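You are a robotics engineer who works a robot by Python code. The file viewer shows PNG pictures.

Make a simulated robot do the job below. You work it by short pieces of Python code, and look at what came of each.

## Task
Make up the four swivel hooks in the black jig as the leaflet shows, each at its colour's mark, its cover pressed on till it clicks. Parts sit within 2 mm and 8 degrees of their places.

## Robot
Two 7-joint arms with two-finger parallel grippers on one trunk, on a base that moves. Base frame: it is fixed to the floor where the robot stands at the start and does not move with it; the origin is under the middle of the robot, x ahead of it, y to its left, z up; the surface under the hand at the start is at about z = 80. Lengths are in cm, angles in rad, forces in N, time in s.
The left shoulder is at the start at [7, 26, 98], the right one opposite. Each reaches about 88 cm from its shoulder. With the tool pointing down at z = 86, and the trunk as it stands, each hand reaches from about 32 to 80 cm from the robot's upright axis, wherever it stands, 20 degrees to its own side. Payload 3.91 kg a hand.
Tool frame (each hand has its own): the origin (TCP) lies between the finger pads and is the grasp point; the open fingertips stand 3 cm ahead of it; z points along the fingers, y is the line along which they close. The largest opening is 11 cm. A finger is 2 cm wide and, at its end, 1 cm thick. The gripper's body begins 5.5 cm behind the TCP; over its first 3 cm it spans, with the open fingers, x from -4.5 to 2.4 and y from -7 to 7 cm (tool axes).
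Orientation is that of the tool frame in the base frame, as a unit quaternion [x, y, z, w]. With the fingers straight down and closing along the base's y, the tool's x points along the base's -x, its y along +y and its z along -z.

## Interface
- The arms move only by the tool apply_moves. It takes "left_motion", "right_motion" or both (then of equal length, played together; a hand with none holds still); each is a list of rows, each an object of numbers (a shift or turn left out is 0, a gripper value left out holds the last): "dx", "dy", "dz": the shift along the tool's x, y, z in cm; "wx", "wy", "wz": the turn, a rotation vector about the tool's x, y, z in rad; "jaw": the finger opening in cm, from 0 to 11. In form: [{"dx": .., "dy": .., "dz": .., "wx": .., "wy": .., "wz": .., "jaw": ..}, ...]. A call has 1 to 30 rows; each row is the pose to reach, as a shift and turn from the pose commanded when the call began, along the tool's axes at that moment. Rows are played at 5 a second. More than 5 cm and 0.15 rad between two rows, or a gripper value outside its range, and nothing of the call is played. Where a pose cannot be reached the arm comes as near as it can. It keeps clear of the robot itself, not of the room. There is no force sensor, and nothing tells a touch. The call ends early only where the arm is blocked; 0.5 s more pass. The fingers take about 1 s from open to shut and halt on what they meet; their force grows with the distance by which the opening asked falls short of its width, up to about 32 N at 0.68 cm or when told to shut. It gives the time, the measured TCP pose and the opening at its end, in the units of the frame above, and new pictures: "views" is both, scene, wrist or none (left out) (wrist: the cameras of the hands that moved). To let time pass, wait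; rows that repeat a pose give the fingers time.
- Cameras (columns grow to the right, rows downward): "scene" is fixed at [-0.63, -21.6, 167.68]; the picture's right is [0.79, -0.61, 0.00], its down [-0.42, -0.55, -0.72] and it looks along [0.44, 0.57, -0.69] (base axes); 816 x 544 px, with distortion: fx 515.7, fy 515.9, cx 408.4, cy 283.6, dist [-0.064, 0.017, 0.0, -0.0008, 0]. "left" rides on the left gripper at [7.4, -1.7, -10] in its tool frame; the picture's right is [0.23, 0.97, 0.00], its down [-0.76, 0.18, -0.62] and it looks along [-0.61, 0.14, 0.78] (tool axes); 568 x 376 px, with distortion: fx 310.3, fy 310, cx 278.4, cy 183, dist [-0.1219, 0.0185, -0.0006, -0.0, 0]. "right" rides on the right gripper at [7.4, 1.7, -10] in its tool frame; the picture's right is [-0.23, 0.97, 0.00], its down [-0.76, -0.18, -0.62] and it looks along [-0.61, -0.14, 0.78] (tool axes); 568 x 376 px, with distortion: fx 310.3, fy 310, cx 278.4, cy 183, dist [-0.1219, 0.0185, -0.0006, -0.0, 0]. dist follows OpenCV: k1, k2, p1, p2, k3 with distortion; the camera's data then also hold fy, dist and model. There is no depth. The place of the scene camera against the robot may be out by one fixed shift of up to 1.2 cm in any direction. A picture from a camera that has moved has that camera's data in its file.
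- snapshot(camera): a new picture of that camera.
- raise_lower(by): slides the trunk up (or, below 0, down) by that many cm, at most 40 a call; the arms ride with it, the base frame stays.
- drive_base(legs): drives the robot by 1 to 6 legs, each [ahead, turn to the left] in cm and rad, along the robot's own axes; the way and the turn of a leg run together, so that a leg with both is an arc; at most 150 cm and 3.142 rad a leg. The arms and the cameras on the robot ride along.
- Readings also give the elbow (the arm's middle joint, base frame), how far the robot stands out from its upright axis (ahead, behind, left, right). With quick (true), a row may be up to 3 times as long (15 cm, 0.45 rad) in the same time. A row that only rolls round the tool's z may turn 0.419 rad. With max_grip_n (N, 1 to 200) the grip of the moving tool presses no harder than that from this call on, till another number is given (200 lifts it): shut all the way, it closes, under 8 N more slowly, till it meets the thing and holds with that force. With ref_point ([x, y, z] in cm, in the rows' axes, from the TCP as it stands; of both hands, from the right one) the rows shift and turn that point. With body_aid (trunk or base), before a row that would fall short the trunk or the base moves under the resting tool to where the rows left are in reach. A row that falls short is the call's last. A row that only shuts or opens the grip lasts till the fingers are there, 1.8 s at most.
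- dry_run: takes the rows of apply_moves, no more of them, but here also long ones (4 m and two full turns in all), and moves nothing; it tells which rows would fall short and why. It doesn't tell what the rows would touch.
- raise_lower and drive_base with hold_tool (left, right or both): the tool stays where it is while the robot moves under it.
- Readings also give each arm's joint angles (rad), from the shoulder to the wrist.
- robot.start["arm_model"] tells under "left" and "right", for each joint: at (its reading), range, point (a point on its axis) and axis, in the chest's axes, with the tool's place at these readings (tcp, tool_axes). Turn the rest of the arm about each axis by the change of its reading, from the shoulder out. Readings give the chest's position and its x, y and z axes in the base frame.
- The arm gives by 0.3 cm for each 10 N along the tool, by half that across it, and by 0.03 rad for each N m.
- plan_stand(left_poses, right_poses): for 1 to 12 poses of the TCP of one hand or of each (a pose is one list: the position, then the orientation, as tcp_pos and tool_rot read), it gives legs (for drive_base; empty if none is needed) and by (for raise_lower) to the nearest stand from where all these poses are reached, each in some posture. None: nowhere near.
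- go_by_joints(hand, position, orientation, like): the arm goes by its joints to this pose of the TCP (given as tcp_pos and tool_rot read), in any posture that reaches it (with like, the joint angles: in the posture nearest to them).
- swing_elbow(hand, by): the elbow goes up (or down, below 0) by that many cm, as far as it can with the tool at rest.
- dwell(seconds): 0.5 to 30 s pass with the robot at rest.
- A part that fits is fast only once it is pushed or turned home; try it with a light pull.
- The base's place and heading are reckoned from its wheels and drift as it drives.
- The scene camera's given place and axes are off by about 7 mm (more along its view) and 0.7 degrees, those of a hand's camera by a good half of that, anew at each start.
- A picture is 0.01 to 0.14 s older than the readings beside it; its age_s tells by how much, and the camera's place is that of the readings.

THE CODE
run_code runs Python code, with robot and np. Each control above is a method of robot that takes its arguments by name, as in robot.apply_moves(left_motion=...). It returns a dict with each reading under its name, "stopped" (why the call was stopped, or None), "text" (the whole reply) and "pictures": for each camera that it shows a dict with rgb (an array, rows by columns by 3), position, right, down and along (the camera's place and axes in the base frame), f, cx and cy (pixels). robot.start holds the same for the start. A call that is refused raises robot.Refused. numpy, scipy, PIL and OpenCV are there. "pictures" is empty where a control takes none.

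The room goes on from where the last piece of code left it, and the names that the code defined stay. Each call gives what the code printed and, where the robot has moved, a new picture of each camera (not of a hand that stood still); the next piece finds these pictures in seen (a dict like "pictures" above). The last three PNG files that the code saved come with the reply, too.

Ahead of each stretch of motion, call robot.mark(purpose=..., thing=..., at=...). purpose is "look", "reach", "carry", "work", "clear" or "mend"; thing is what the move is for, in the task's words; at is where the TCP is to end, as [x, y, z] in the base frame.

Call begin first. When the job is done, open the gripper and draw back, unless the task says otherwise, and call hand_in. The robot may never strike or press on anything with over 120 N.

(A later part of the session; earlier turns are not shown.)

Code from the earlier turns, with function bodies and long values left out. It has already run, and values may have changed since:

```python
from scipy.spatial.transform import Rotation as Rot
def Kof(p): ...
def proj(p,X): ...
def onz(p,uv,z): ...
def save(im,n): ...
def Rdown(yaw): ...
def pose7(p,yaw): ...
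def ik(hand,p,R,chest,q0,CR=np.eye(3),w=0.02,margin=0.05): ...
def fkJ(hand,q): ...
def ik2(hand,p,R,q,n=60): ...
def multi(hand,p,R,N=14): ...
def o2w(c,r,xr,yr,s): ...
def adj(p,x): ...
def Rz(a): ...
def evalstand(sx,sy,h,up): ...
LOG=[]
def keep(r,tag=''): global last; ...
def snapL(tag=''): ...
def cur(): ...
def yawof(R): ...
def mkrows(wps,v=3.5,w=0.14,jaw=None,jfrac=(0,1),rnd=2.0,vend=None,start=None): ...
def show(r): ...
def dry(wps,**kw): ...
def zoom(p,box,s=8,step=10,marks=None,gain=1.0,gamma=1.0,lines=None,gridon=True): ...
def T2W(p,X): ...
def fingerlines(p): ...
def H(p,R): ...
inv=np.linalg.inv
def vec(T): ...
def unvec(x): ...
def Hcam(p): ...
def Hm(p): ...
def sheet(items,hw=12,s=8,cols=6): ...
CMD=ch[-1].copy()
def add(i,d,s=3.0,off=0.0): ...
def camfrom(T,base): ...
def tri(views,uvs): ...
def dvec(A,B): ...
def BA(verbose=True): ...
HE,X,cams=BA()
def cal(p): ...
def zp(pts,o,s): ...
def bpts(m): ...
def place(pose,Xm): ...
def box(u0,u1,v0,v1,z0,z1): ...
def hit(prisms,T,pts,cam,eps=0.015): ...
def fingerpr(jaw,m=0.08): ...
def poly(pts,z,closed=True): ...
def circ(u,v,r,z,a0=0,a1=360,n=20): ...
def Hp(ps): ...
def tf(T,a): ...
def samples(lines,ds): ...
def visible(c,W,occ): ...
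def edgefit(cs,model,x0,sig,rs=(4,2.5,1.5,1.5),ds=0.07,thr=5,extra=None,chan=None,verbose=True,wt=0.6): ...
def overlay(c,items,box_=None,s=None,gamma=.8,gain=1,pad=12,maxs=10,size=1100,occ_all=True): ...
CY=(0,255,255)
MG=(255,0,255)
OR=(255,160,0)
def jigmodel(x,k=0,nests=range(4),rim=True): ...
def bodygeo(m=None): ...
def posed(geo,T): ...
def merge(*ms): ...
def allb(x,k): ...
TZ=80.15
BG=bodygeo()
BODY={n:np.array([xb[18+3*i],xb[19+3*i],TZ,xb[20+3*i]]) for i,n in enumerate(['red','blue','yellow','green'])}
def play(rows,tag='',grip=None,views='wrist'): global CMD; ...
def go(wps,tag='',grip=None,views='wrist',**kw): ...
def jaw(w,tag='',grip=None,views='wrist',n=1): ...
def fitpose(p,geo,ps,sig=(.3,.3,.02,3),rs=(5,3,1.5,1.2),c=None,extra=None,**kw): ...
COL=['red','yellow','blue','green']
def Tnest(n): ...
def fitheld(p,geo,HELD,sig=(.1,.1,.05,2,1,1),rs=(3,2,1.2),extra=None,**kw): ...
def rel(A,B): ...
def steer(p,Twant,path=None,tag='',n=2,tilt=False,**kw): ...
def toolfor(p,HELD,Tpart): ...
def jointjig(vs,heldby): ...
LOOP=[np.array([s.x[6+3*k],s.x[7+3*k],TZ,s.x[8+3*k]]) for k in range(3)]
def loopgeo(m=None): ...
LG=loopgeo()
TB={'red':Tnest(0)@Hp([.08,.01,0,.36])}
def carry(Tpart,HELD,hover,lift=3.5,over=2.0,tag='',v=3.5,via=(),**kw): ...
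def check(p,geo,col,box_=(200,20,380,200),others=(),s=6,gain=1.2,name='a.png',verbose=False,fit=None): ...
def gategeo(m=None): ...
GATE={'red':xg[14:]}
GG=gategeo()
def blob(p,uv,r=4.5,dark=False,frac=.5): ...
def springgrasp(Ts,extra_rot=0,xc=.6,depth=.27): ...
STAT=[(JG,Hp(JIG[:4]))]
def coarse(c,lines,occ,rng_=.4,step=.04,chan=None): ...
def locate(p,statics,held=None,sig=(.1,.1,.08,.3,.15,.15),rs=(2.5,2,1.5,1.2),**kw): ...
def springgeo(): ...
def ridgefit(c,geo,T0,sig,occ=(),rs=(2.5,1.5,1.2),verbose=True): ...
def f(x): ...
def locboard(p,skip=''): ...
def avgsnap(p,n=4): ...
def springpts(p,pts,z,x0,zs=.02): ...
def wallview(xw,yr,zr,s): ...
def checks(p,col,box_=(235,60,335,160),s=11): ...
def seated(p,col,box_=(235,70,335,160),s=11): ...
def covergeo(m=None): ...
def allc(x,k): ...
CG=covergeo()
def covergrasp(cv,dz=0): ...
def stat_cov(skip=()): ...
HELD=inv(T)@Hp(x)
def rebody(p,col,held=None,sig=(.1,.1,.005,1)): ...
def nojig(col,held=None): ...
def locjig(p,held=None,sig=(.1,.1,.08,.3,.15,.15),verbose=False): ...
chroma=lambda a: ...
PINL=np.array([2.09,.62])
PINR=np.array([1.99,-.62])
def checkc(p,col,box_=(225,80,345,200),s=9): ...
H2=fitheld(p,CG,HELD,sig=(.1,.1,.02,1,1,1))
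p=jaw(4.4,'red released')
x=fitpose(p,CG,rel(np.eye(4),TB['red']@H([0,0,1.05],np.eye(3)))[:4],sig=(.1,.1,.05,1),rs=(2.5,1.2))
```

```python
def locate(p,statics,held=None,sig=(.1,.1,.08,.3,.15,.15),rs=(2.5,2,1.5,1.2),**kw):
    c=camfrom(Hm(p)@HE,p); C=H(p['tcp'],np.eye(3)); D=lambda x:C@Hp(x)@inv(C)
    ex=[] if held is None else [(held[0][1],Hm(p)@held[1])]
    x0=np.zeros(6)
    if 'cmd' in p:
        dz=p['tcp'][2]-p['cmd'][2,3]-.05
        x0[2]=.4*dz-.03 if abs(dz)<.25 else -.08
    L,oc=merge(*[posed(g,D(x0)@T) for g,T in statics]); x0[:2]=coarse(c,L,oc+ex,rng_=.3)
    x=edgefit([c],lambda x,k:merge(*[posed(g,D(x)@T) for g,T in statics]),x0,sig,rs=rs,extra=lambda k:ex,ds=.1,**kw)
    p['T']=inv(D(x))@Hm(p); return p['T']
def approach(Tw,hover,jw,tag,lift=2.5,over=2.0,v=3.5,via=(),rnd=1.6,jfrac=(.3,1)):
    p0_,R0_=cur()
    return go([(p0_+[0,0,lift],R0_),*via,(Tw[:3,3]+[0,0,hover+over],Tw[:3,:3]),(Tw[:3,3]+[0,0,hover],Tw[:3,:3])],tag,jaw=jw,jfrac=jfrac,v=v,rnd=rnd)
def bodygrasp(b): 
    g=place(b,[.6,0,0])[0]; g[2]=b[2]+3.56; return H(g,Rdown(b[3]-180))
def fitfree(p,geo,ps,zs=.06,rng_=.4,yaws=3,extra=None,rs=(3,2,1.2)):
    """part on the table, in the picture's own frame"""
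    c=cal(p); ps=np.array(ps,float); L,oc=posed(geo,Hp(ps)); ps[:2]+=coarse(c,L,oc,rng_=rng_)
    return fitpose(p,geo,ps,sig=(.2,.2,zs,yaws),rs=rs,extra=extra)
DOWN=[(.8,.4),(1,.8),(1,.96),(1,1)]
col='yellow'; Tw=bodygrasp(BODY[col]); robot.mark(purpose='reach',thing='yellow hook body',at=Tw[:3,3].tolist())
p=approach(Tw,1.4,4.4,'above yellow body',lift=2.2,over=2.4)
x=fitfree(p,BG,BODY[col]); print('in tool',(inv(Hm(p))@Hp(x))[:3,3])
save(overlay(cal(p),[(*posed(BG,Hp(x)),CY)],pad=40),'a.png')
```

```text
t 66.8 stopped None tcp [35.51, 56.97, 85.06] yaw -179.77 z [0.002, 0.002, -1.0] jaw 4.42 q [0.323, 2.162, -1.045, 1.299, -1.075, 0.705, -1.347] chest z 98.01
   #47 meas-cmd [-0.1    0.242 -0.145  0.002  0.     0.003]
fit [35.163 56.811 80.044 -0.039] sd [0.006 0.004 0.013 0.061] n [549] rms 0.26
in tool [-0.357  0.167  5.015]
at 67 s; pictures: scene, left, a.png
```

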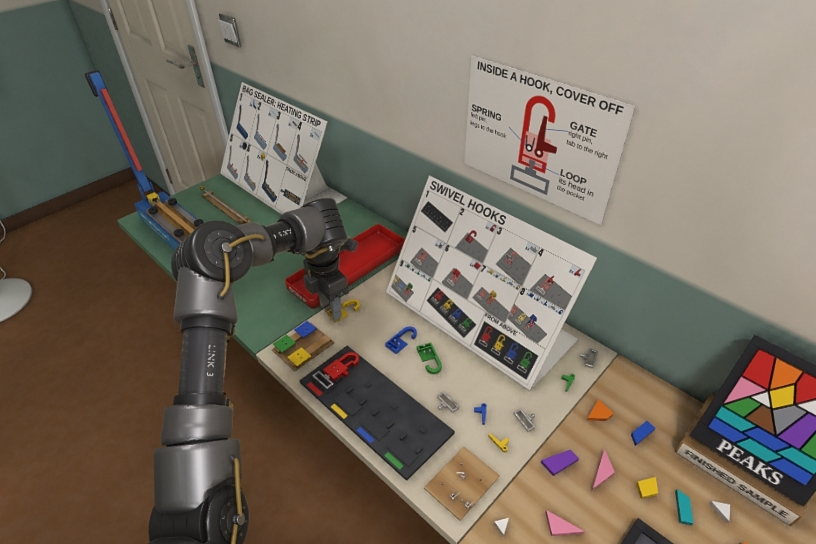

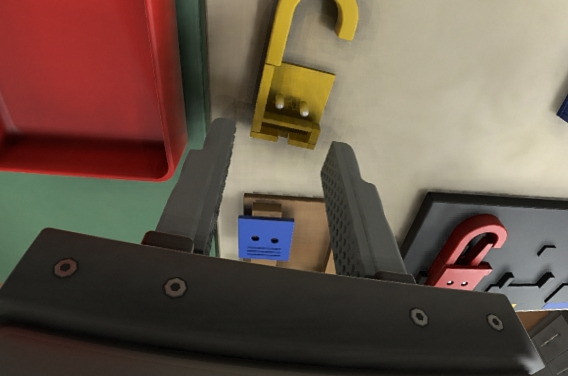

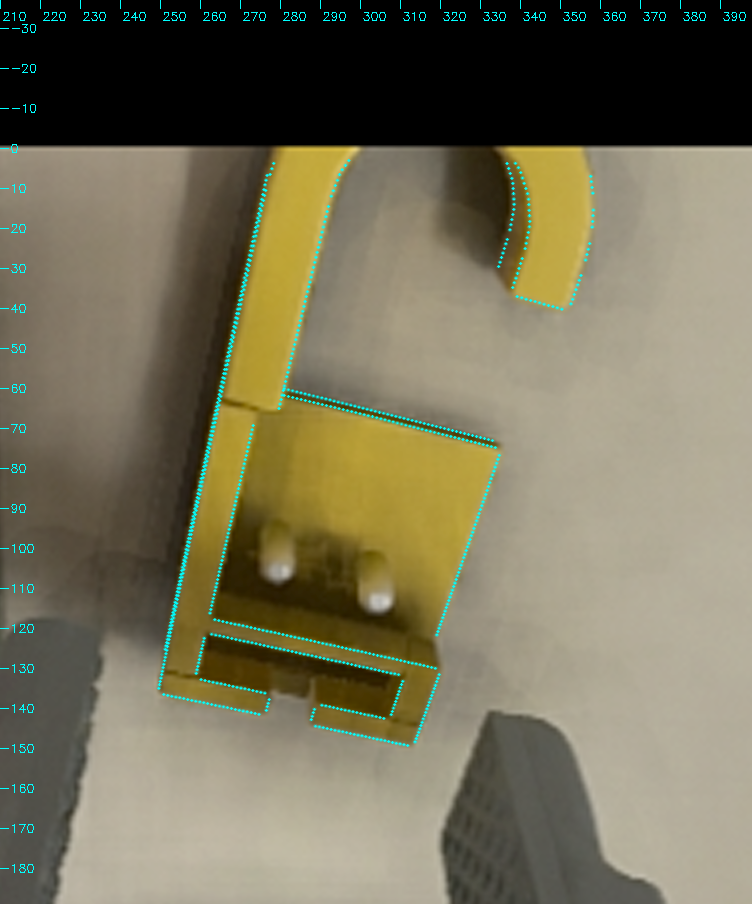

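```python
OFF=np.array([.07,0,.06]); ROFF=Rot.from_rotvec([.004,.002,-.004]).as_matrix()
def cur(): return CMD[:3,3]+OFF,ROFF@CMD[:3,:3]
def go(wps,tag='',grip=None,views='wrist',**kw):
    w2=[(np.array(a)-OFF,ROFF.T@b) for a,b in wps]
    rows=mkrows(w2,start=(CMD[:3,3],CMD[:3,:3]),**kw); assert len(rows)<=30,len(rows)
    return play(rows,tag,grip,views)
def dry(wps,**kw):
    w2=[(np.array(a)-OFF,ROFF.T@b) for a,b in wps]
    rows=mkrows(w2,start=(CMD[:3,3],CMD[:3,:3]),**kw); print(len(rows),robot.dry_run(left_motion=rows)['text'])
def damp(p,Tw,k=.5):
    """allow for the part of the present following error that will not stay"""
    dev=p['T'][:3,3]-CMD[:3,3]-OFF; T=Tw.copy(); T[:2,3]+=k*np.clip(dev[:2],-.15,.15); return T
def body_take(col,x):
    global p,HELD
    p=steer(p,bodygrasp(x),path=DOWN,tag='at body')
    x=fitfree(p,BG,x); print('in tool',(inv(Hm(p))@Hp(x))[:3,3])
    p=jaw(0,'grip body',grip=20)
    x=fitfree(p,BG,x); HELD=inv(Hm(p))@Hp(x); HELD[:3,3]+=[-.03,0,.05]; print('in tool',HELD[:3,3])
def body_check(col,name='a.png'):
    T=locjig(p,(BG,HELD)); r=rel(Tnest(COL.index(col)),T@HELD); print('body in nest',r,'T-cmd',dvec(T,CMD))
    save(overlay(cal(p),[(*posed(*STAT[0]),CY),(*posed(BG,T@HELD),MG)],box_=(200,0,400,220),s=5,gain=1.4),name)
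def body_carry(col,**kw):
    global p,HELD
    Tb=Tnest(COL.index(col))@H([.09,0,0],np.eye(3)); robot.mark(purpose='carry',thing=col+' hook body',at=(Tb@inv(HELD))[:3,3].tolist())
    p=carry(Tb,HELD,.8,lift=4.2,over=2.2,tag='body over nest',v=3,rnd=1.6,**kw)
    H2=fitheld(p,BG,HELD,sig=(.1,.1,.003,2,.1,.1),verbose=False); print('shift in hand',rel(HELD,H2)); HELD=H2
    body_check(col)
body_take(col,x); body_carry(col)
```

```text
t 67.9 stopped None tcp [35.94, 56.68, 83.82] yaw 179.66 z [0.0, 0.002, -1.0] jaw 4.42 q [0.33, 2.14, -1.052, 1.302, -1.059, 0.681, -1.339] chest z 98.01
   #48 meas-cmd [ 0.077  0.115  0.071  0.002  0.002 -0.002]
fit [35.261 56.709 80.171 -0.005] sd [0.005 0.004 0.01  0.058] n [581] rms 0.27
in tool [-0.679 -0.018  3.649]
t 68.9 stopped None tcp [35.8, 56.73, 83.75] yaw 179.66 z [0.0, 0.002, -1.0] jaw 3.35 q [0.33, 2.14, -1.052, 1.304, -1.061, 0.682, -1.339] chest z 98.02
   #49 meas-cmd [-0.063  0.165  0.001  0.002  0.002 -0.002]
fit [35.201 56.738 80.066  0.574] sd [0.005 0.005 0.011 0.07 ] n [545] rms 0.28
in tool [-0.629  0.003  3.734]
t 71.7 stopped None tcp [27.37, 34.17, 85.64] yaw -172.09 z [-0.002, -0.0001, -1.0] jaw 3.35 q [0.497, 2.232, -0.635, 2.197, -1.19, 0.433, -0.375] chest z 97.84
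   #50 meas-cmd [-0.02   0.092  0.023  0.002  0.004 -0.005]
shift in hand [ 0.012 -0.018  0.003  0.168  0.082 -0.129]
body in nest [ 0.095  0.033  0.844 -0.024  0.309 -0.241] T-cmd [ 0.051  0.032  0.102  0.008  0.001 -0.007]
at 72 s; pictures: scene, left, a.png
```

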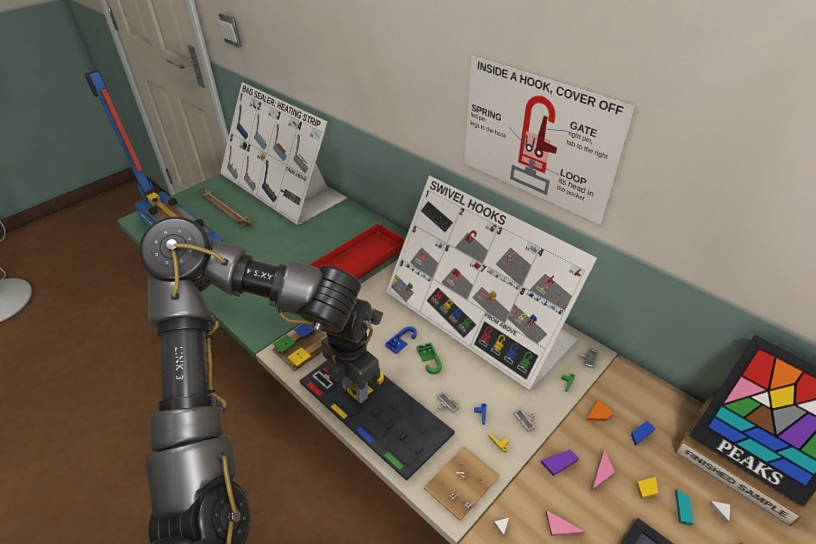

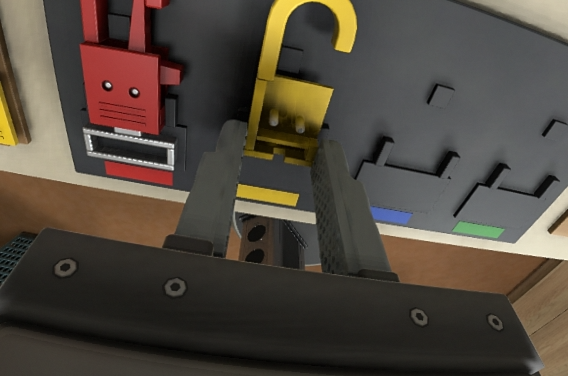

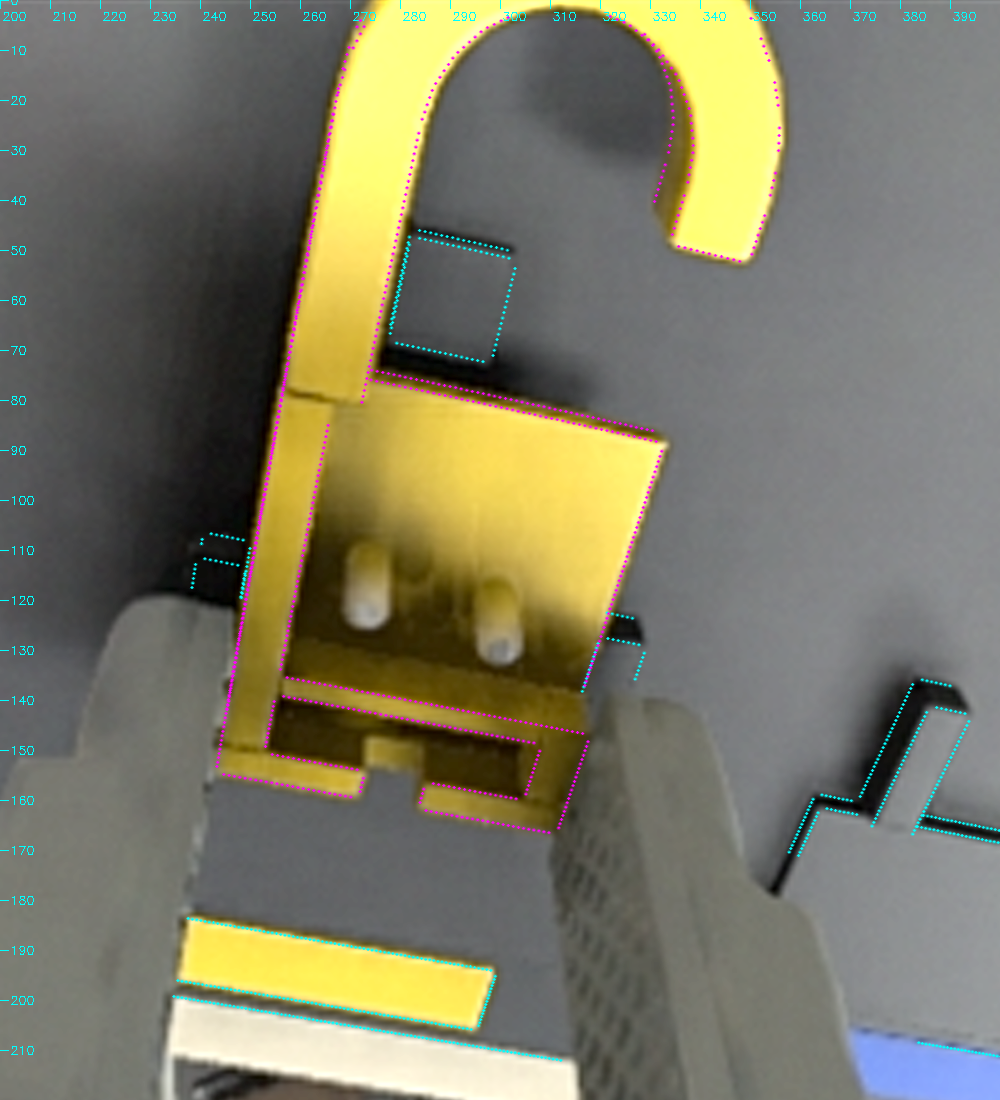

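```python
def body_down(col):
    global p
    p=steer(p,damp(p,toolfor(p,HELD,Tnest(COL.index(col))@H([.09,0,-.02],np.eye(3)))),path=[(1,.15),(1,.45),(1,.8),(1,1)],tag='body in'); body_check(col)
body_down(col)
```

```text
t 72.9 stopped None tcp [27.45, 34.2, 84.86] yaw -171.74 z [0.002, 0.0001, -1.0] jaw 3.35 q [0.504, 2.218, -0.658, 2.203, -1.182, 0.41, -0.367] chest z 97.84
   #51 meas-cmd [ 0.069  0.147  0.107  0.002 -0.     0.001]
body in nest [ 0.104  0.054  0.041  0.281  0.238 -0.269] T-cmd [ 0.062  0.085  0.163  0.007  0.    -0.002]
at 73 s; pictures: scene, left, a.png
```

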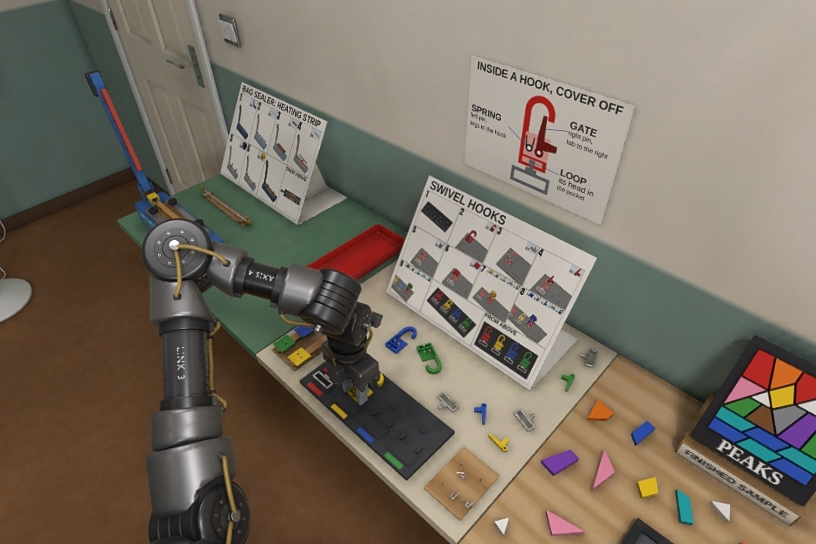

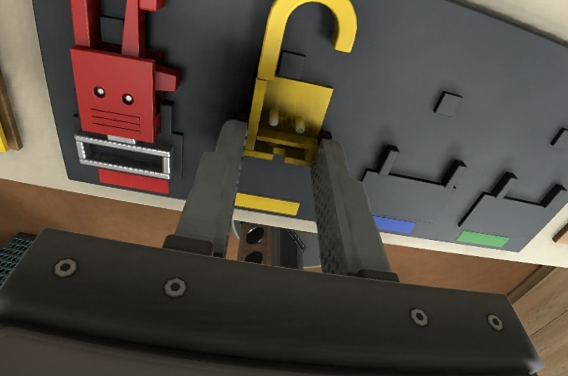

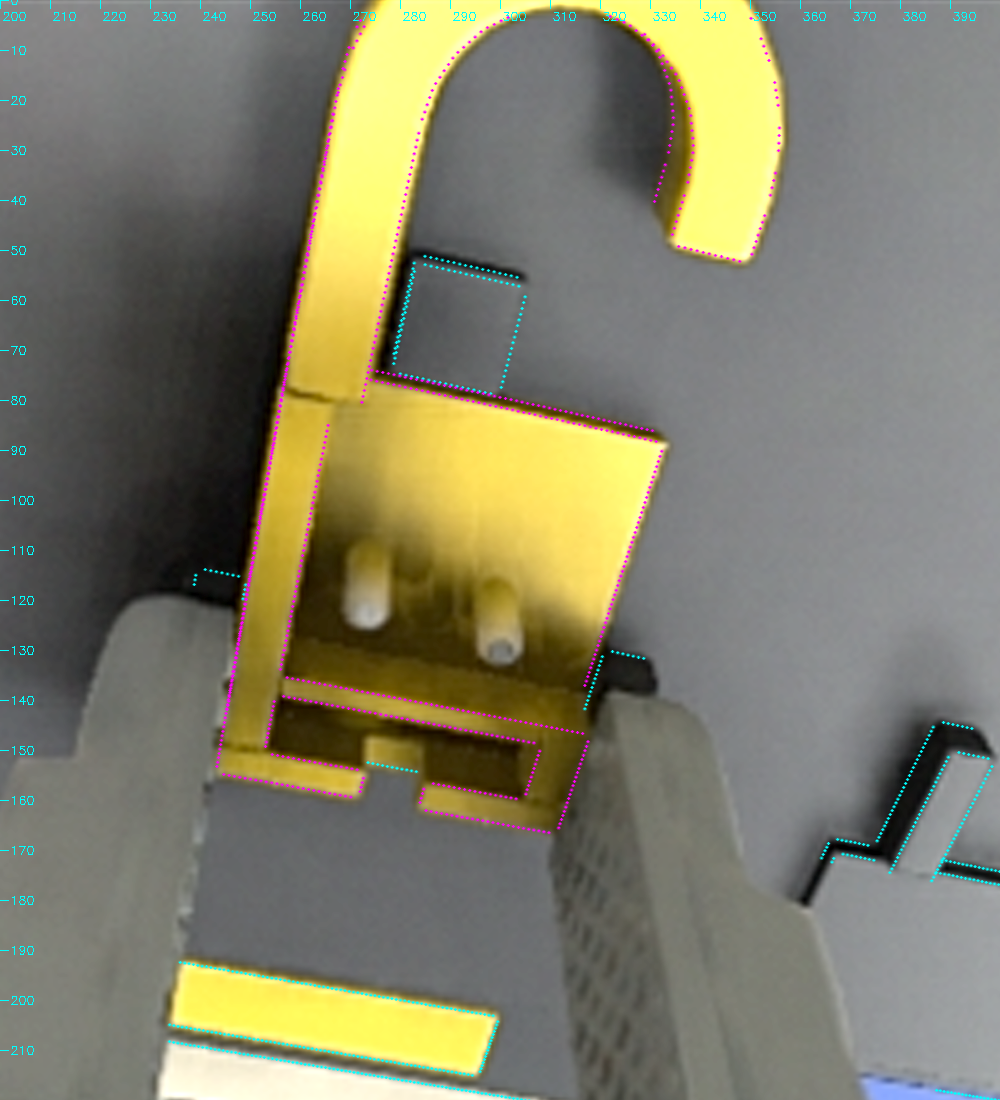

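```python
def body_release(col):
    global p
    robot.mark(purpose='clear',thing=col+' hook body',at=(cur()[0]+[0,0,3]).tolist())
    p=jaw(4.3,'body released'); n=COL.index(col); T=locjig(p,(BG,HELD))
    x=fitpose(p,BG,rel(np.eye(4),Tnest(n)@Hp([.09,0,0,0]))[:4],sig=(.15,.15,.003,2),rs=(3,2,1.2),verbose=False); TB[col]=Hp(x); print('body in nest',rel(Tnest(n),TB[col]))
def loopgrasp(l,dz=3.08): return H([l[0],l[1],l[2]+dz],Rdown(l[3]-180))
body_release(col)
l=LOOP[2]; Tw=loopgrasp(l); robot.mark(purpose='reach',thing='loop',at=Tw[:3,3].tolist())
p=approach(Tw,1.5,5.8,'above loop',lift=3.2,over=3.0)
x=fitfree(p,LG,l); print('in tool',(inv(Hm(p))@Hp(x))[:3,3])
save(overlay(cal(p),[(*posed(LG,Hp(x)),CY)],pad=40),'a.png')
```

```text
t 73.4 stopped None tcp [27.29, 34.16, 84.75] yaw -171.74 z [0.002, 0.0001, -1.0] jaw 4.33 q [0.504, 2.218, -0.656, 2.204, -1.182, 0.41, -0.363] chest z 97.84
   #52 meas-cmd [-0.091  0.107 -0.003  0.002 -0.     0.001]
body in nest [0.058 0.047 0.005 0.276 0.    0.   ]
t 76.4 stopped None tcp [50.57, 9.88, 84.71] yaw 171.51 z [-0.0003, -0.004, -1.0] jaw 5.83 q [-0.803, 2.503, 0.183, 1.274, -0.881, 0.803, -0.511] chest z 97.84
   #53 meas-cmd [-0.013 -0.075  0.04   0.     0.002  0.003]
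fit [50.527  9.989 80.123 -9.125] sd [0.015 0.006 0.026 0.12 ] n [362] rms 0.25
in tool [-0.06  -0.12   4.586]
at 76 s; pictures: scene, left, a.png
```

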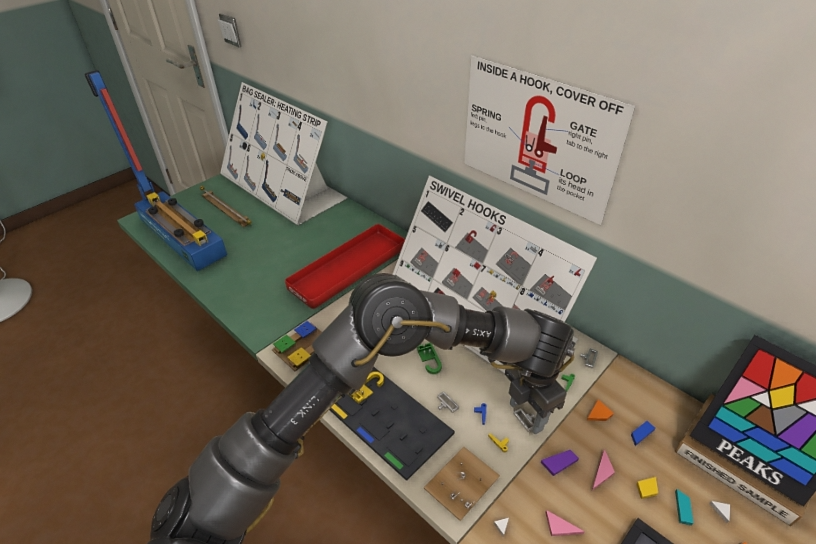

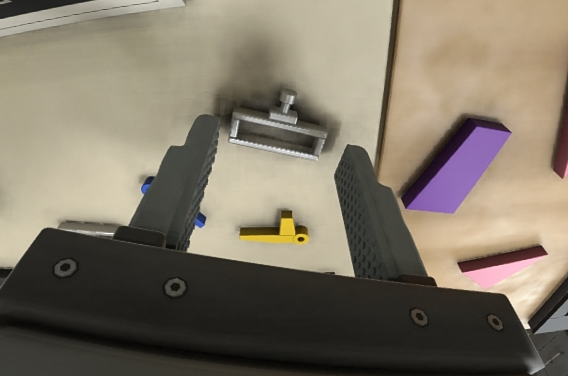

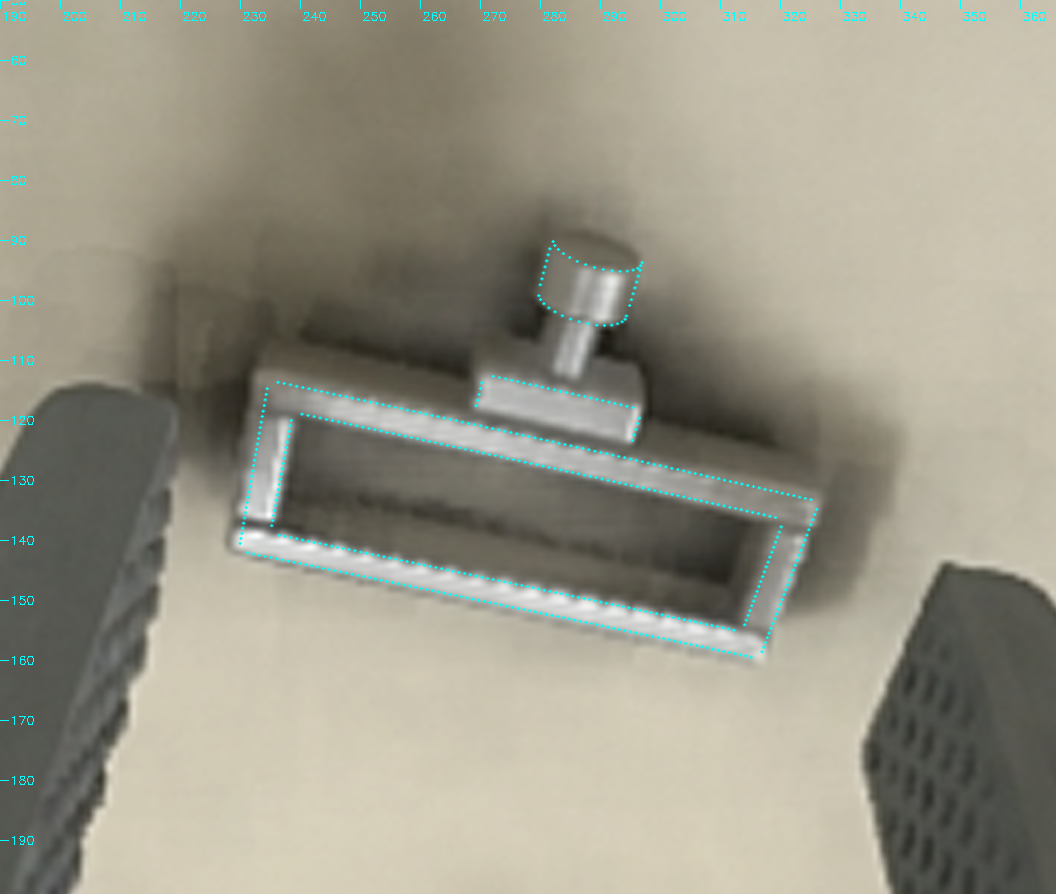

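```python
def check(p,geo,col,box_=(200,20,380,200),others=(),s=6,gain=1.2,name='a.png'):
    T=locjig(p,(geo,HELD)); r=rel(TB[col],T@HELD); print('held in body',r,'T-cmd',dvec(T,CMD))
    save(overlay(cal(p),[(*posed(BG,TB[col]),CY),(*posed(geo,T@HELD),MG)]+[(*posed(g_,T_),OR) for g_,T_ in others],box_=box_,s=s,gain=gain),name)
    return r
def loop_take(x):
    global p,HELD
    p=steer(p,loopgrasp(x),path=DOWN,tag='at loop')
    x=fitfree(p,LG,x); print('in tool',(inv(Hm(p))@Hp(x))[:3,3])
    p=jaw(0,'grip loop',grip=20)
    x=fitfree(p,LG,x); HELD=inv(Hm(p))@Hp(x); print('in tool',HELD[:3,3])
def loop_carry(col,**kw):
    global p,HELD
    Tl=TB[col]@H([-1.50,0,.27],np.eye(3)); robot.mark(purpose='carry',thing='loop',at=(Tl@inv(HELD))[:3,3].tolist())
    p=carry(Tl,HELD,1.0,lift=4.2,over=2.2,tag='loop over body',rnd=1.6,**kw)
    H2=fitheld(p,LG,HELD,sig=(.1,.1,.02,1,.2,.2),verbose=False); print('shift in hand',rel(HELD,H2)); HELD=H2
    check(p,LG,col)
loop_take(x); loop_carry(col)
```

```text
t 77.4 stopped None tcp [50.57, 10.1, 83.14] yaw 170.71 z [0.0017, -0.0041, -1.0] jaw 5.83 q [-0.819, 2.485, 0.188, 1.293, -0.86, 0.771, -0.511] chest z 97.84
   #54 meas-cmd [ 0.026  0.035 -0.023 -0.     0.    -0.   ]
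fit [50.546 10.022 79.946 -9.69 ] sd [0.014 0.005 0.023 0.137] n [344] rms 0.29
in tool [-0.018  0.069  3.194]
t 78.4 stopped None tcp [50.55, 10.24, 83.2] yaw 170.71 z [-0.0003, -0.004, -1.0] jaw 4.77 q [-0.817, 2.484, 0.187, 1.295, -0.86, 0.771, -0.511] chest z 97.84
   #55 meas-cmd [ 0.006  0.175  0.037  0.     0.002 -0.   ]
fit [50.431 10.19  79.958 -9.207] sd [0.017 0.005 0.026 0.132] n [355] rms 0.27
in tool [-0.11   0.055  3.243]
t 81.4 stopped None tcp [25.36, 33.99, 85.64] yaw -171.05 z [0.0005, -0.006, -1.0] jaw 4.77 q [0.555, 2.26, -0.674, 2.272, -1.173, 0.429, -0.319] chest z 98.09
   #56 meas-cmd [ 0.015  0.108  0.04   0.002  0.002 -0.006]
shift in hand [-0.004 -0.006  0.019  0.5    0.011  0.023]
held in body [-1.5    0.039  1.357  0.332  0.108 -0.021] T-cmd [ 0.066  0.04   0.128  0.006  0.002 -0.007]
at 81 s; pictures: scene, left, a.png
```

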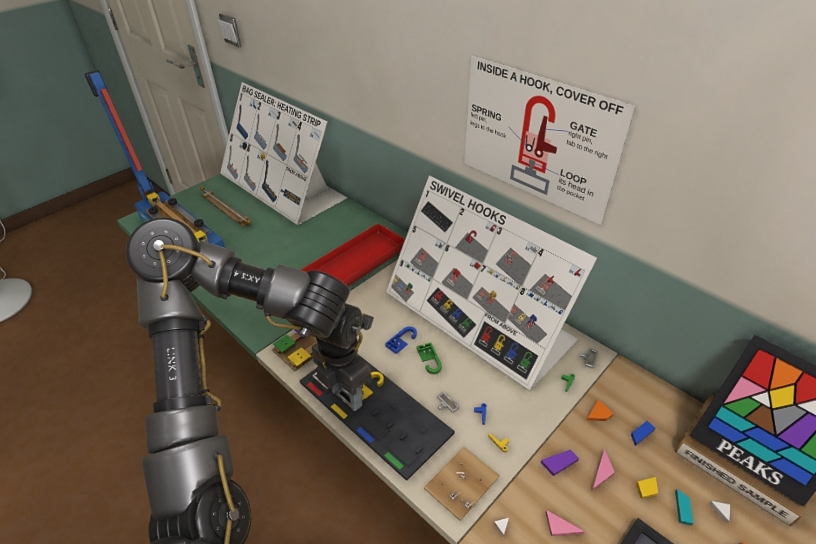

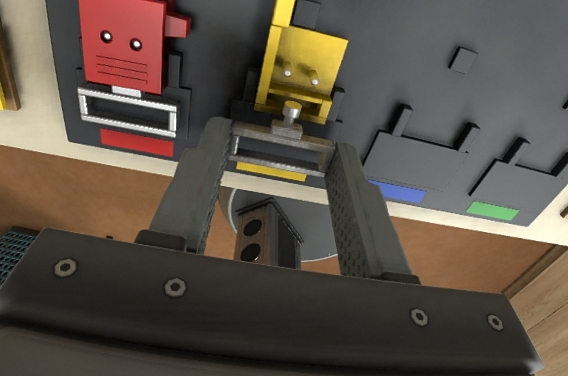

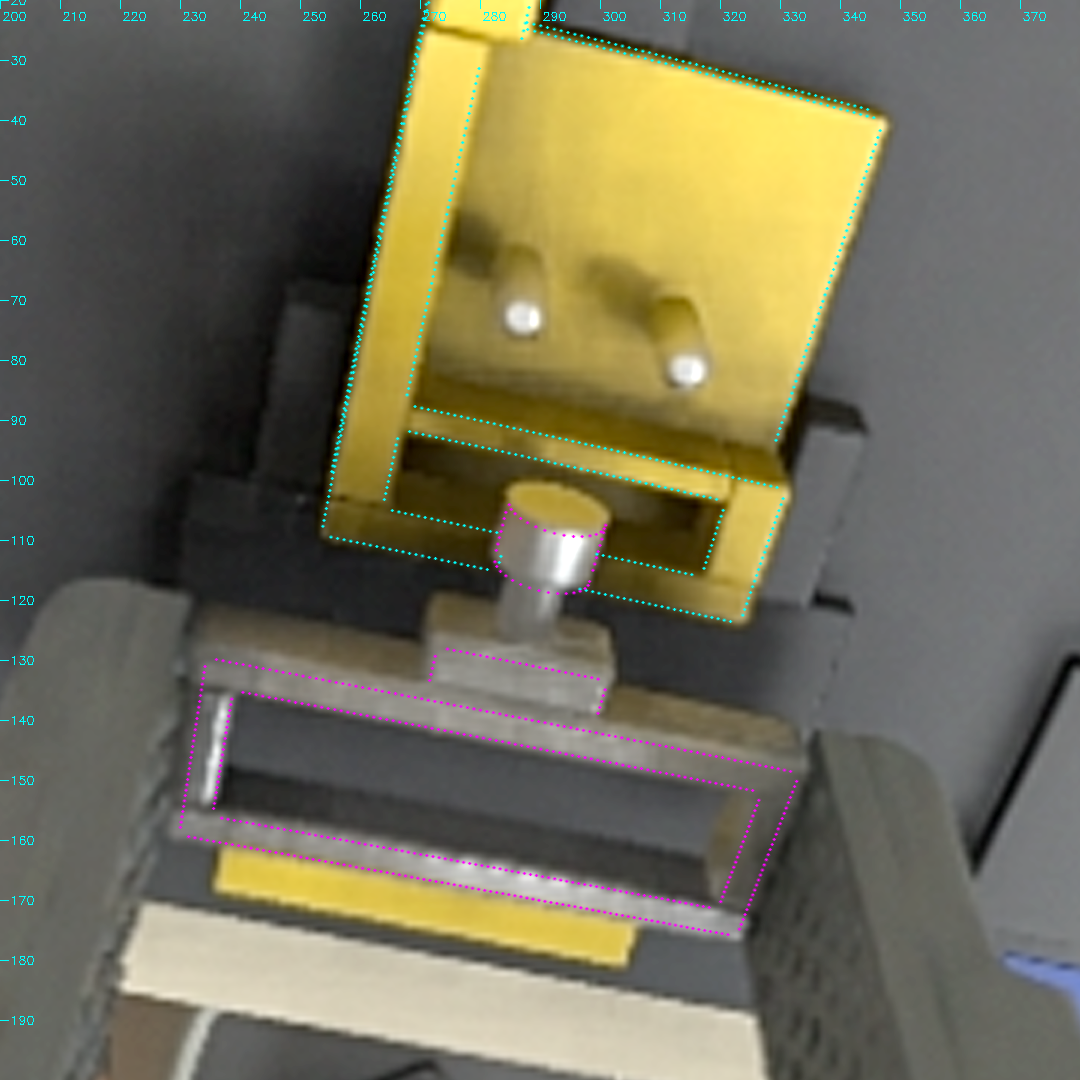

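```python
def loop_down(col):
    global p
    p=steer(p,damp(p,toolfor(p,HELD,TB[col]@H([-1.48,0,.27],np.eye(3)))),path=[(1,.2),(1,.5),(1,.8),(1,1)],tag='loop in')
    print('shift in hand',rel(HELD,fitheld(p,LG,HELD,sig=(.1,.1,.05,1,1,2),verbose=False))); check(p,LG,col)
loop_down(col)
```

```text
t 82.6 stopped None tcp [25.44, 34.02, 84.57] yaw -171.05 z [0.0005, -0.006, -1.0] jaw 4.77 q [0.562, 2.241, -0.7, 2.283, -1.164, 0.396, -0.312] chest z 97.96
   #57 meas-cmd [ 0.069  0.16   0.057  0.002  0.002 -0.   ]
shift in hand [ 0.03  -0.004  0.099  0.31  -0.594  1.547]
held in body [-1.62   0.027  0.274  0.294  0.066 -0.084] T-cmd [-0.081  0.032  0.133  0.005  0.    -0.002]
at 83 s; pictures: scene, left, a.png
```

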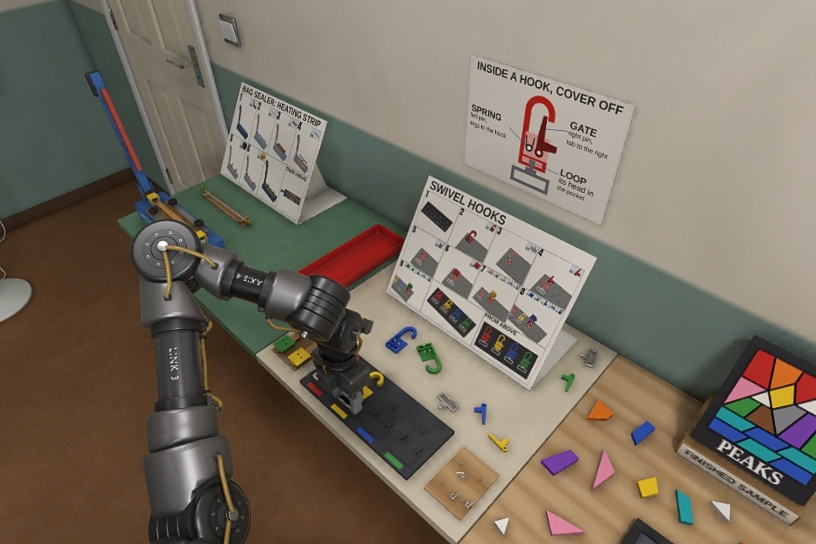

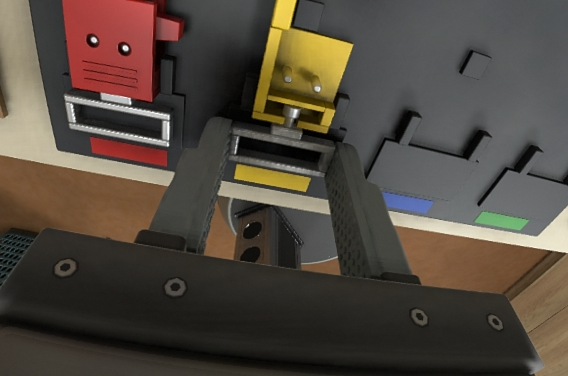

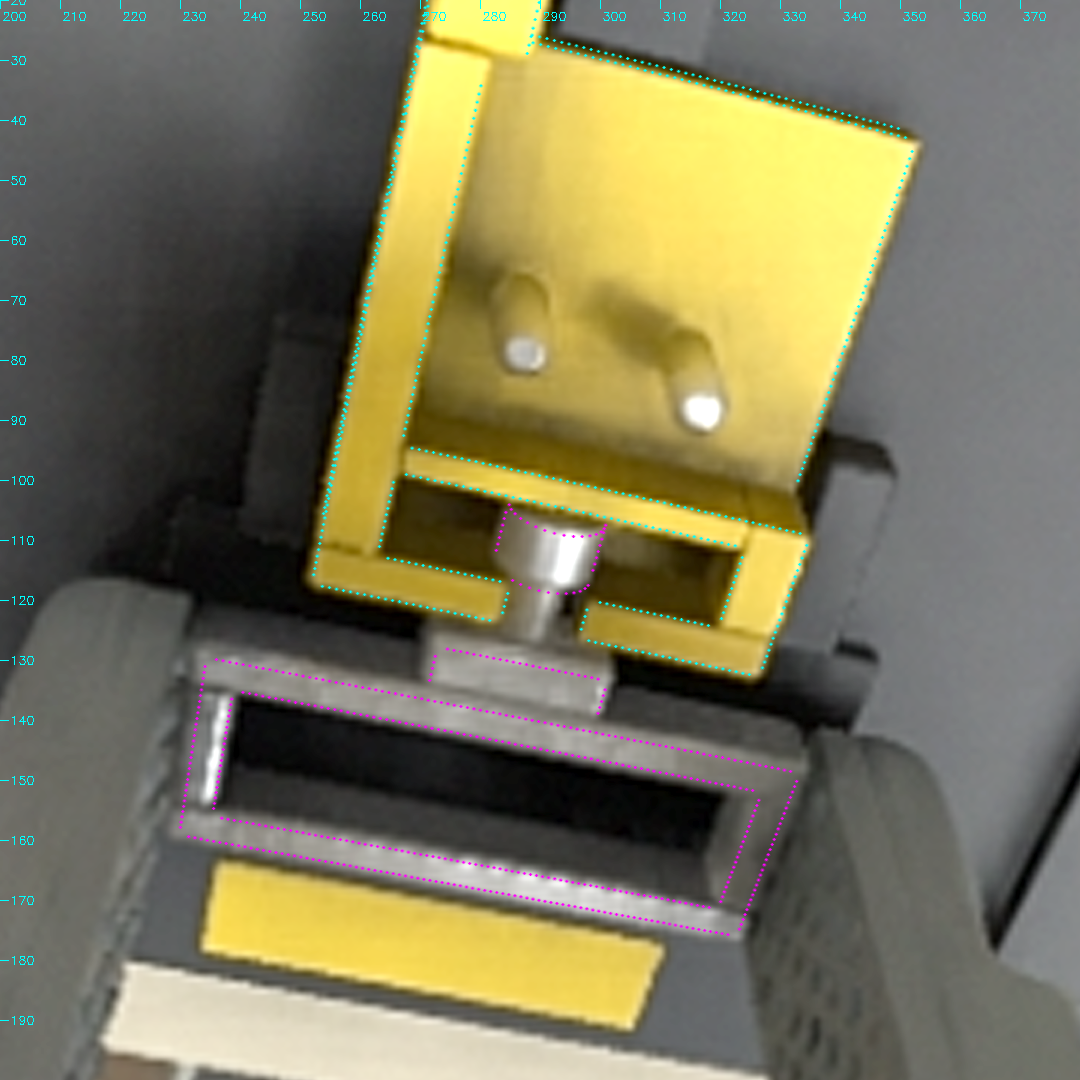

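```python
def loop_release(col):
    global p
    robot.mark(purpose='clear',thing='loop',at=(cur()[0]+[0,0,3]).tolist())
    p=jaw(5.5,'loop released'); T=locjig(p,(LG,HELD),verbose=False)
    n=COL.index(col); x=fitpose(p,BG,rel(np.eye(4),TB[col])[:4],sig=(.1,.1,.003,1),rs=(2.5,1.5,1.2),verbose=False,extra=[(LG[1],T@HELD)]); print('body in nest',rel(Tnest(n),Hp(x)))
    x=fitpose(p,LG,rel(np.eye(4),TB[col]@H([-1.55,0,.27],np.eye(3)))[:4],sig=(.1,.1,.01,2),rs=(3,1.5,1.2),verbose=False,extra=[(BG[1],TB[col])]); print('loop in body',rel(TB[col],Hp(x)))
loop_release(col)
c=cal(LOG[1])
for n,h,t in(('yellow',(707,437),(783,398)),('blue',(928,410),(840,389))):
    w=onz(c,np.array([h,t])/3,TZ+.72); d=w[1]-w[0]; x0=np.r_[w[0,:2],TZ,np.degrees(np.arctan2(d[1],d[0]))]
    GATE[n]=fitpose(LOG[1],GG,x0,sig=(.2,.2,.01,4),rs=(3,2,1.2))
def gategrasp(x,dz=3.23):
    g=place(x,[.94,-1.95,0])[0]; g[2]=x[2]+dz; return H(g,Rdown(x[3]-90))
Tw=gategrasp(GATE['yellow']); p0_,R0_=cur(); print(Tw[:3,3],yawof(Tw[:3,:3]))
mid=np.r_[(p0_[:2]+Tw[:2,3])/2,88.5]
dry([(p0_+[0,0,3],R0_),(mid,Rdown(-85)),(Tw[:3,3]+[0,0,3],Tw[:3,:3]),(Tw[:3,3],Tw[:3,:3])])
```

```text
t 83.4 stopped None tcp [25.46, 34.04, 84.55] yaw -171.05 z [0.0005, -0.006, -1.0] jaw 5.45 q [0.56, 2.239, -0.702, 2.281, -1.164, 0.396, -0.312] chest z 97.96
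   #58 meas-cmd [ 0.089  0.18   0.037  0.002  0.002 -0.   ]
body in nest [ 0.054  0.058  0.006 -0.082  0.     0.   ]
loop in body [-1.508  0.022  0.275 -0.212  0.     0.   ]
fit [43.269  7.858 80.15  93.109] sd [0.015 0.013 0.01  0.348] n [246] rms 0.15
fit [  46.641   17.119   80.15  -134.151] sd [0.012 0.015 0.01  0.342] n [244] rms 0.18
[45.166  8.902 83.38 ] 3.1093351334370993
25 every row is in reach
at 83 s; pictures: scene, left
```

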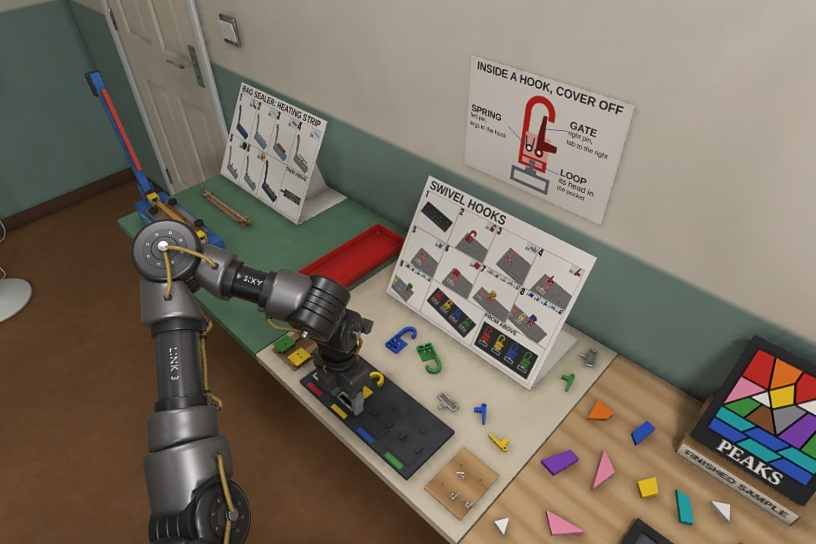

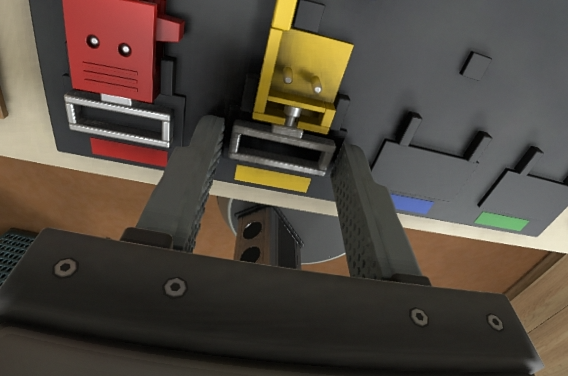

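```python
robot.mark(purpose='reach',thing='yellow gate',at=Tw[:3,3].tolist())
p=approach(Tw,1.3,2.0,'above yellow gate',lift=3,over=2.5,via=[(mid,Rdown(-85))])
x=fitfree(p,GG,GATE['yellow']); print('in tool',(inv(Hm(p))@Hp(x))[:3,3])
save(overlay(cal(p),[(*posed(GG,Hp(x)),CY)],pad=40),'a.png')
```

```text
t 88.9 stopped None tcp [45.03, 9.01, 84.82] yaw 3.44 z [0.0, 0.0, -1.0] jaw 1.95 q [-0.749, 2.347, 0.476, 1.508, -1.166, 0.565, 2.866] chest z 97.93
   #59 meas-cmd [-0.066  0.108  0.2    0.004  0.002  0.002]
fit [43.118  7.902 80.175 93.061] sd [0.016 0.007 0.037 0.122] n [245] rms 0.22
in tool [ 1.975 -0.992  4.645]
at 89 s; pictures: scene, left, a.png
```

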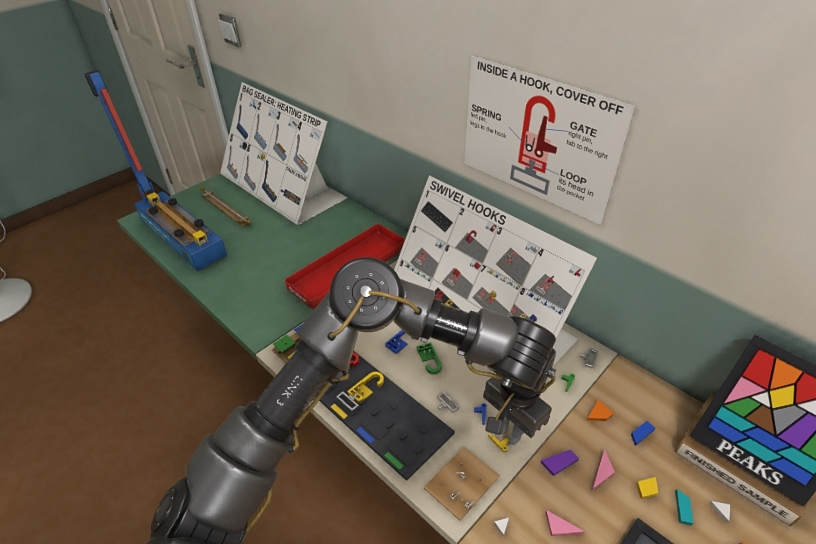

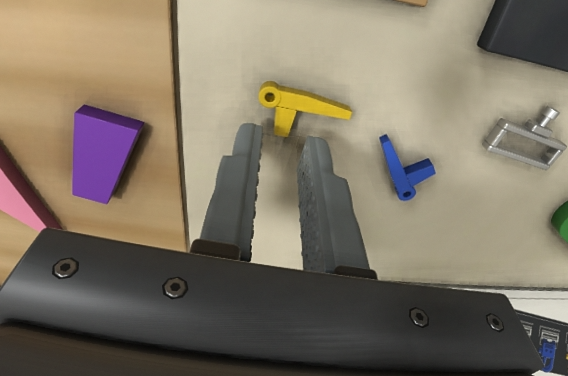

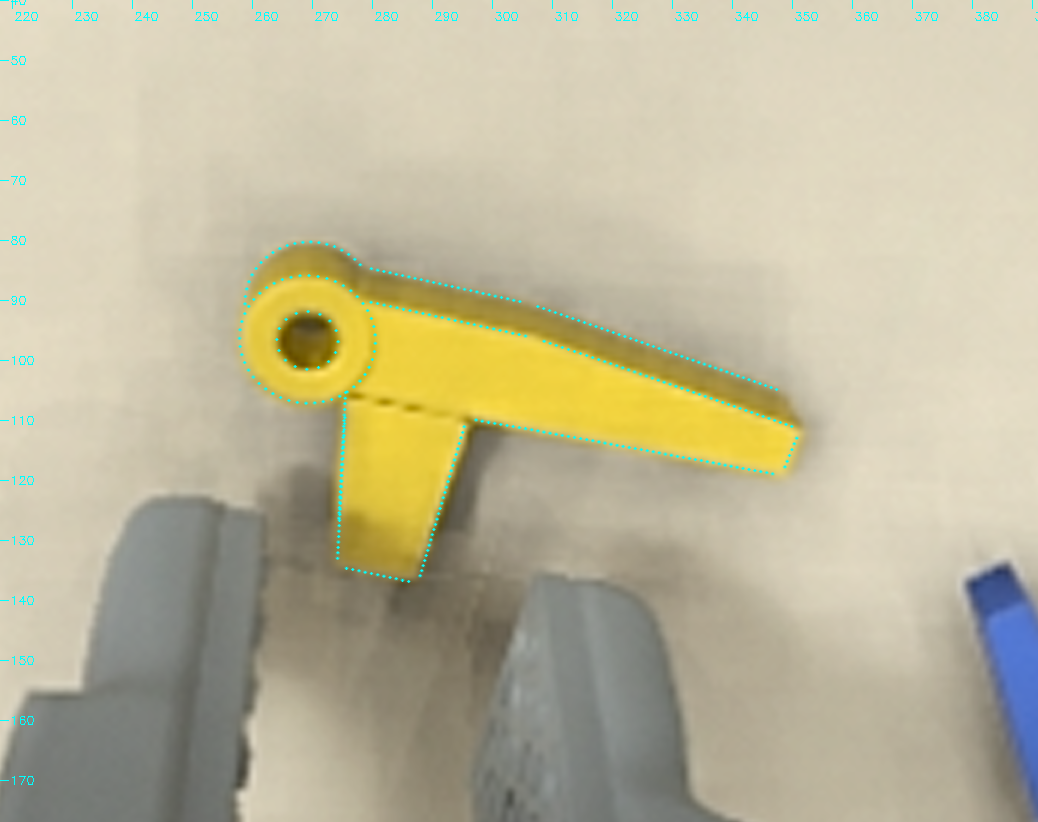

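```python
def blendT(p):
    """tool pose with the height from reading and command together"""
    T=Hm(p).copy(); T[2,3]=.45*T[2,3]+.55*(p['cmd'][2,3]+.06); p['T']=T; return T
def gate_take(x):
    global p,HELD
    blendT(p); x[2]=TZ; x=fitfree(p,GG,x,zs=.05)
    p=steer(p,gategrasp(x),path=DOWN,tag='at gate')
    blendT(p); x[2]=TZ; x=fitfree(p,GG,x,zs=.05); print('in tool',(inv(p['T'])@Hp(x))[:3,3])
    p=jaw(0,'grip gate',grip=12)
    blendT(p); x[2]=TZ; x=fitfree(p,GG,x,zs=.05,yaws=5); HELD=inv(p['T'])@Hp(x); print('in tool',HELD[:3,3])
def pins(p,col):
    c=cal(p); out=[]
    for pin in(PINL,PINR):
        W0=tf(TB[col],[*pin,1.22]); out.append(tf(inv(TB[col]),onz(c,[blob(c,proj(c,W0)[0],4)],W0[0,2]))[0,:2]-pin)
    print('pin offsets',out)
def gate_carry(col,hover=2.8,**kw):
    global p,HELD
    Tg=TB[col]@Hp([*PINR,.25,-.3]); robot.mark(purpose='carry',thing=col+' gate',at=(Tg@inv(HELD))[:3,3].tolist())
    p=carry(Tg,HELD,hover,lift=4.5,over=1.0,tag='gate over body',rnd=1.6,**kw)
    H2=fitheld(p,GG,HELD,sig=(.1,.1,.01,2,.3,.3),verbose=False); print('shift in hand',rel(HELD,H2)); HELD=H2
    T=locjig(p,(GG,HELD)); rebody(p,col,(GG,HELD)); pins(p,col)
    check(p,GG,col,box_=(200,20,400,170))
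gate_take(x); gate_carry(col)
```

```text
fit [43.101  7.896 80.139 93.043] sd [0.014 0.007 0.033 0.123] n [245] rms 0.22
t 89.9 stopped None tcp [45.16, 8.88, 83.25] yaw 2.86 z [-0.002, -0.0, -1.0] jaw 1.95 q [-0.775, 2.339, 0.482, 1.52, -1.141, 0.541, 2.876] chest z 97.93
   #60 meas-cmd [ 0.093  0.055  0.004  0.004  0.004 -0.001]
fit [43.269  7.912 80.106 92.942] sd [0.015 0.006 0.031 0.117] n [244] rms 0.24
in tool [ 1.93  -0.873  3.178]
t 91.2 stopped None tcp [45.04, 8.88, 83.3] yaw 2.86 z [-0.004, -0.0001, -1.0] jaw 0.84 q [-0.773, 2.337, 0.482, 1.524, -1.141, 0.541, 2.876] chest z 97.93
   #61 meas-cmd [-0.027  0.055  0.054  0.004  0.006 -0.001]
fit [43.183  7.847 80.105 93.306] sd [0.015 0.007 0.032 0.118] n [216] rms 0.20
in tool [ 1.893 -0.94   3.205]
t 95.0 stopped None tcp [30.06, 32.16, 87.42] yaw -81.40 z [0.0002, -0.0028, -1.0] jaw 0.83 q [0.363, 2.232, -0.497, 2.114, -1.183, 0.49, 1.22] chest z 97.96
   #62 meas-cmd [ 0.061  0.169  0.085 -0.003  0.001 -0.   ]
shift in hand [-0.003 -0.004  0.001  0.035  0.136  0.049]
body in nest [0.039 0.022 0.001 0.109 0.    0.   ]
pin offsets [array([-0.014, -0.023]), array([-0.011, -0.015])]
held in body [ 1.995 -0.545  3.082  0.165 -0.129  0.053] T-cmd [ 0.054  0.066  0.096 -0.001  0.001  0.001]
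at 95 s; pictures: scene, left, a.png
```

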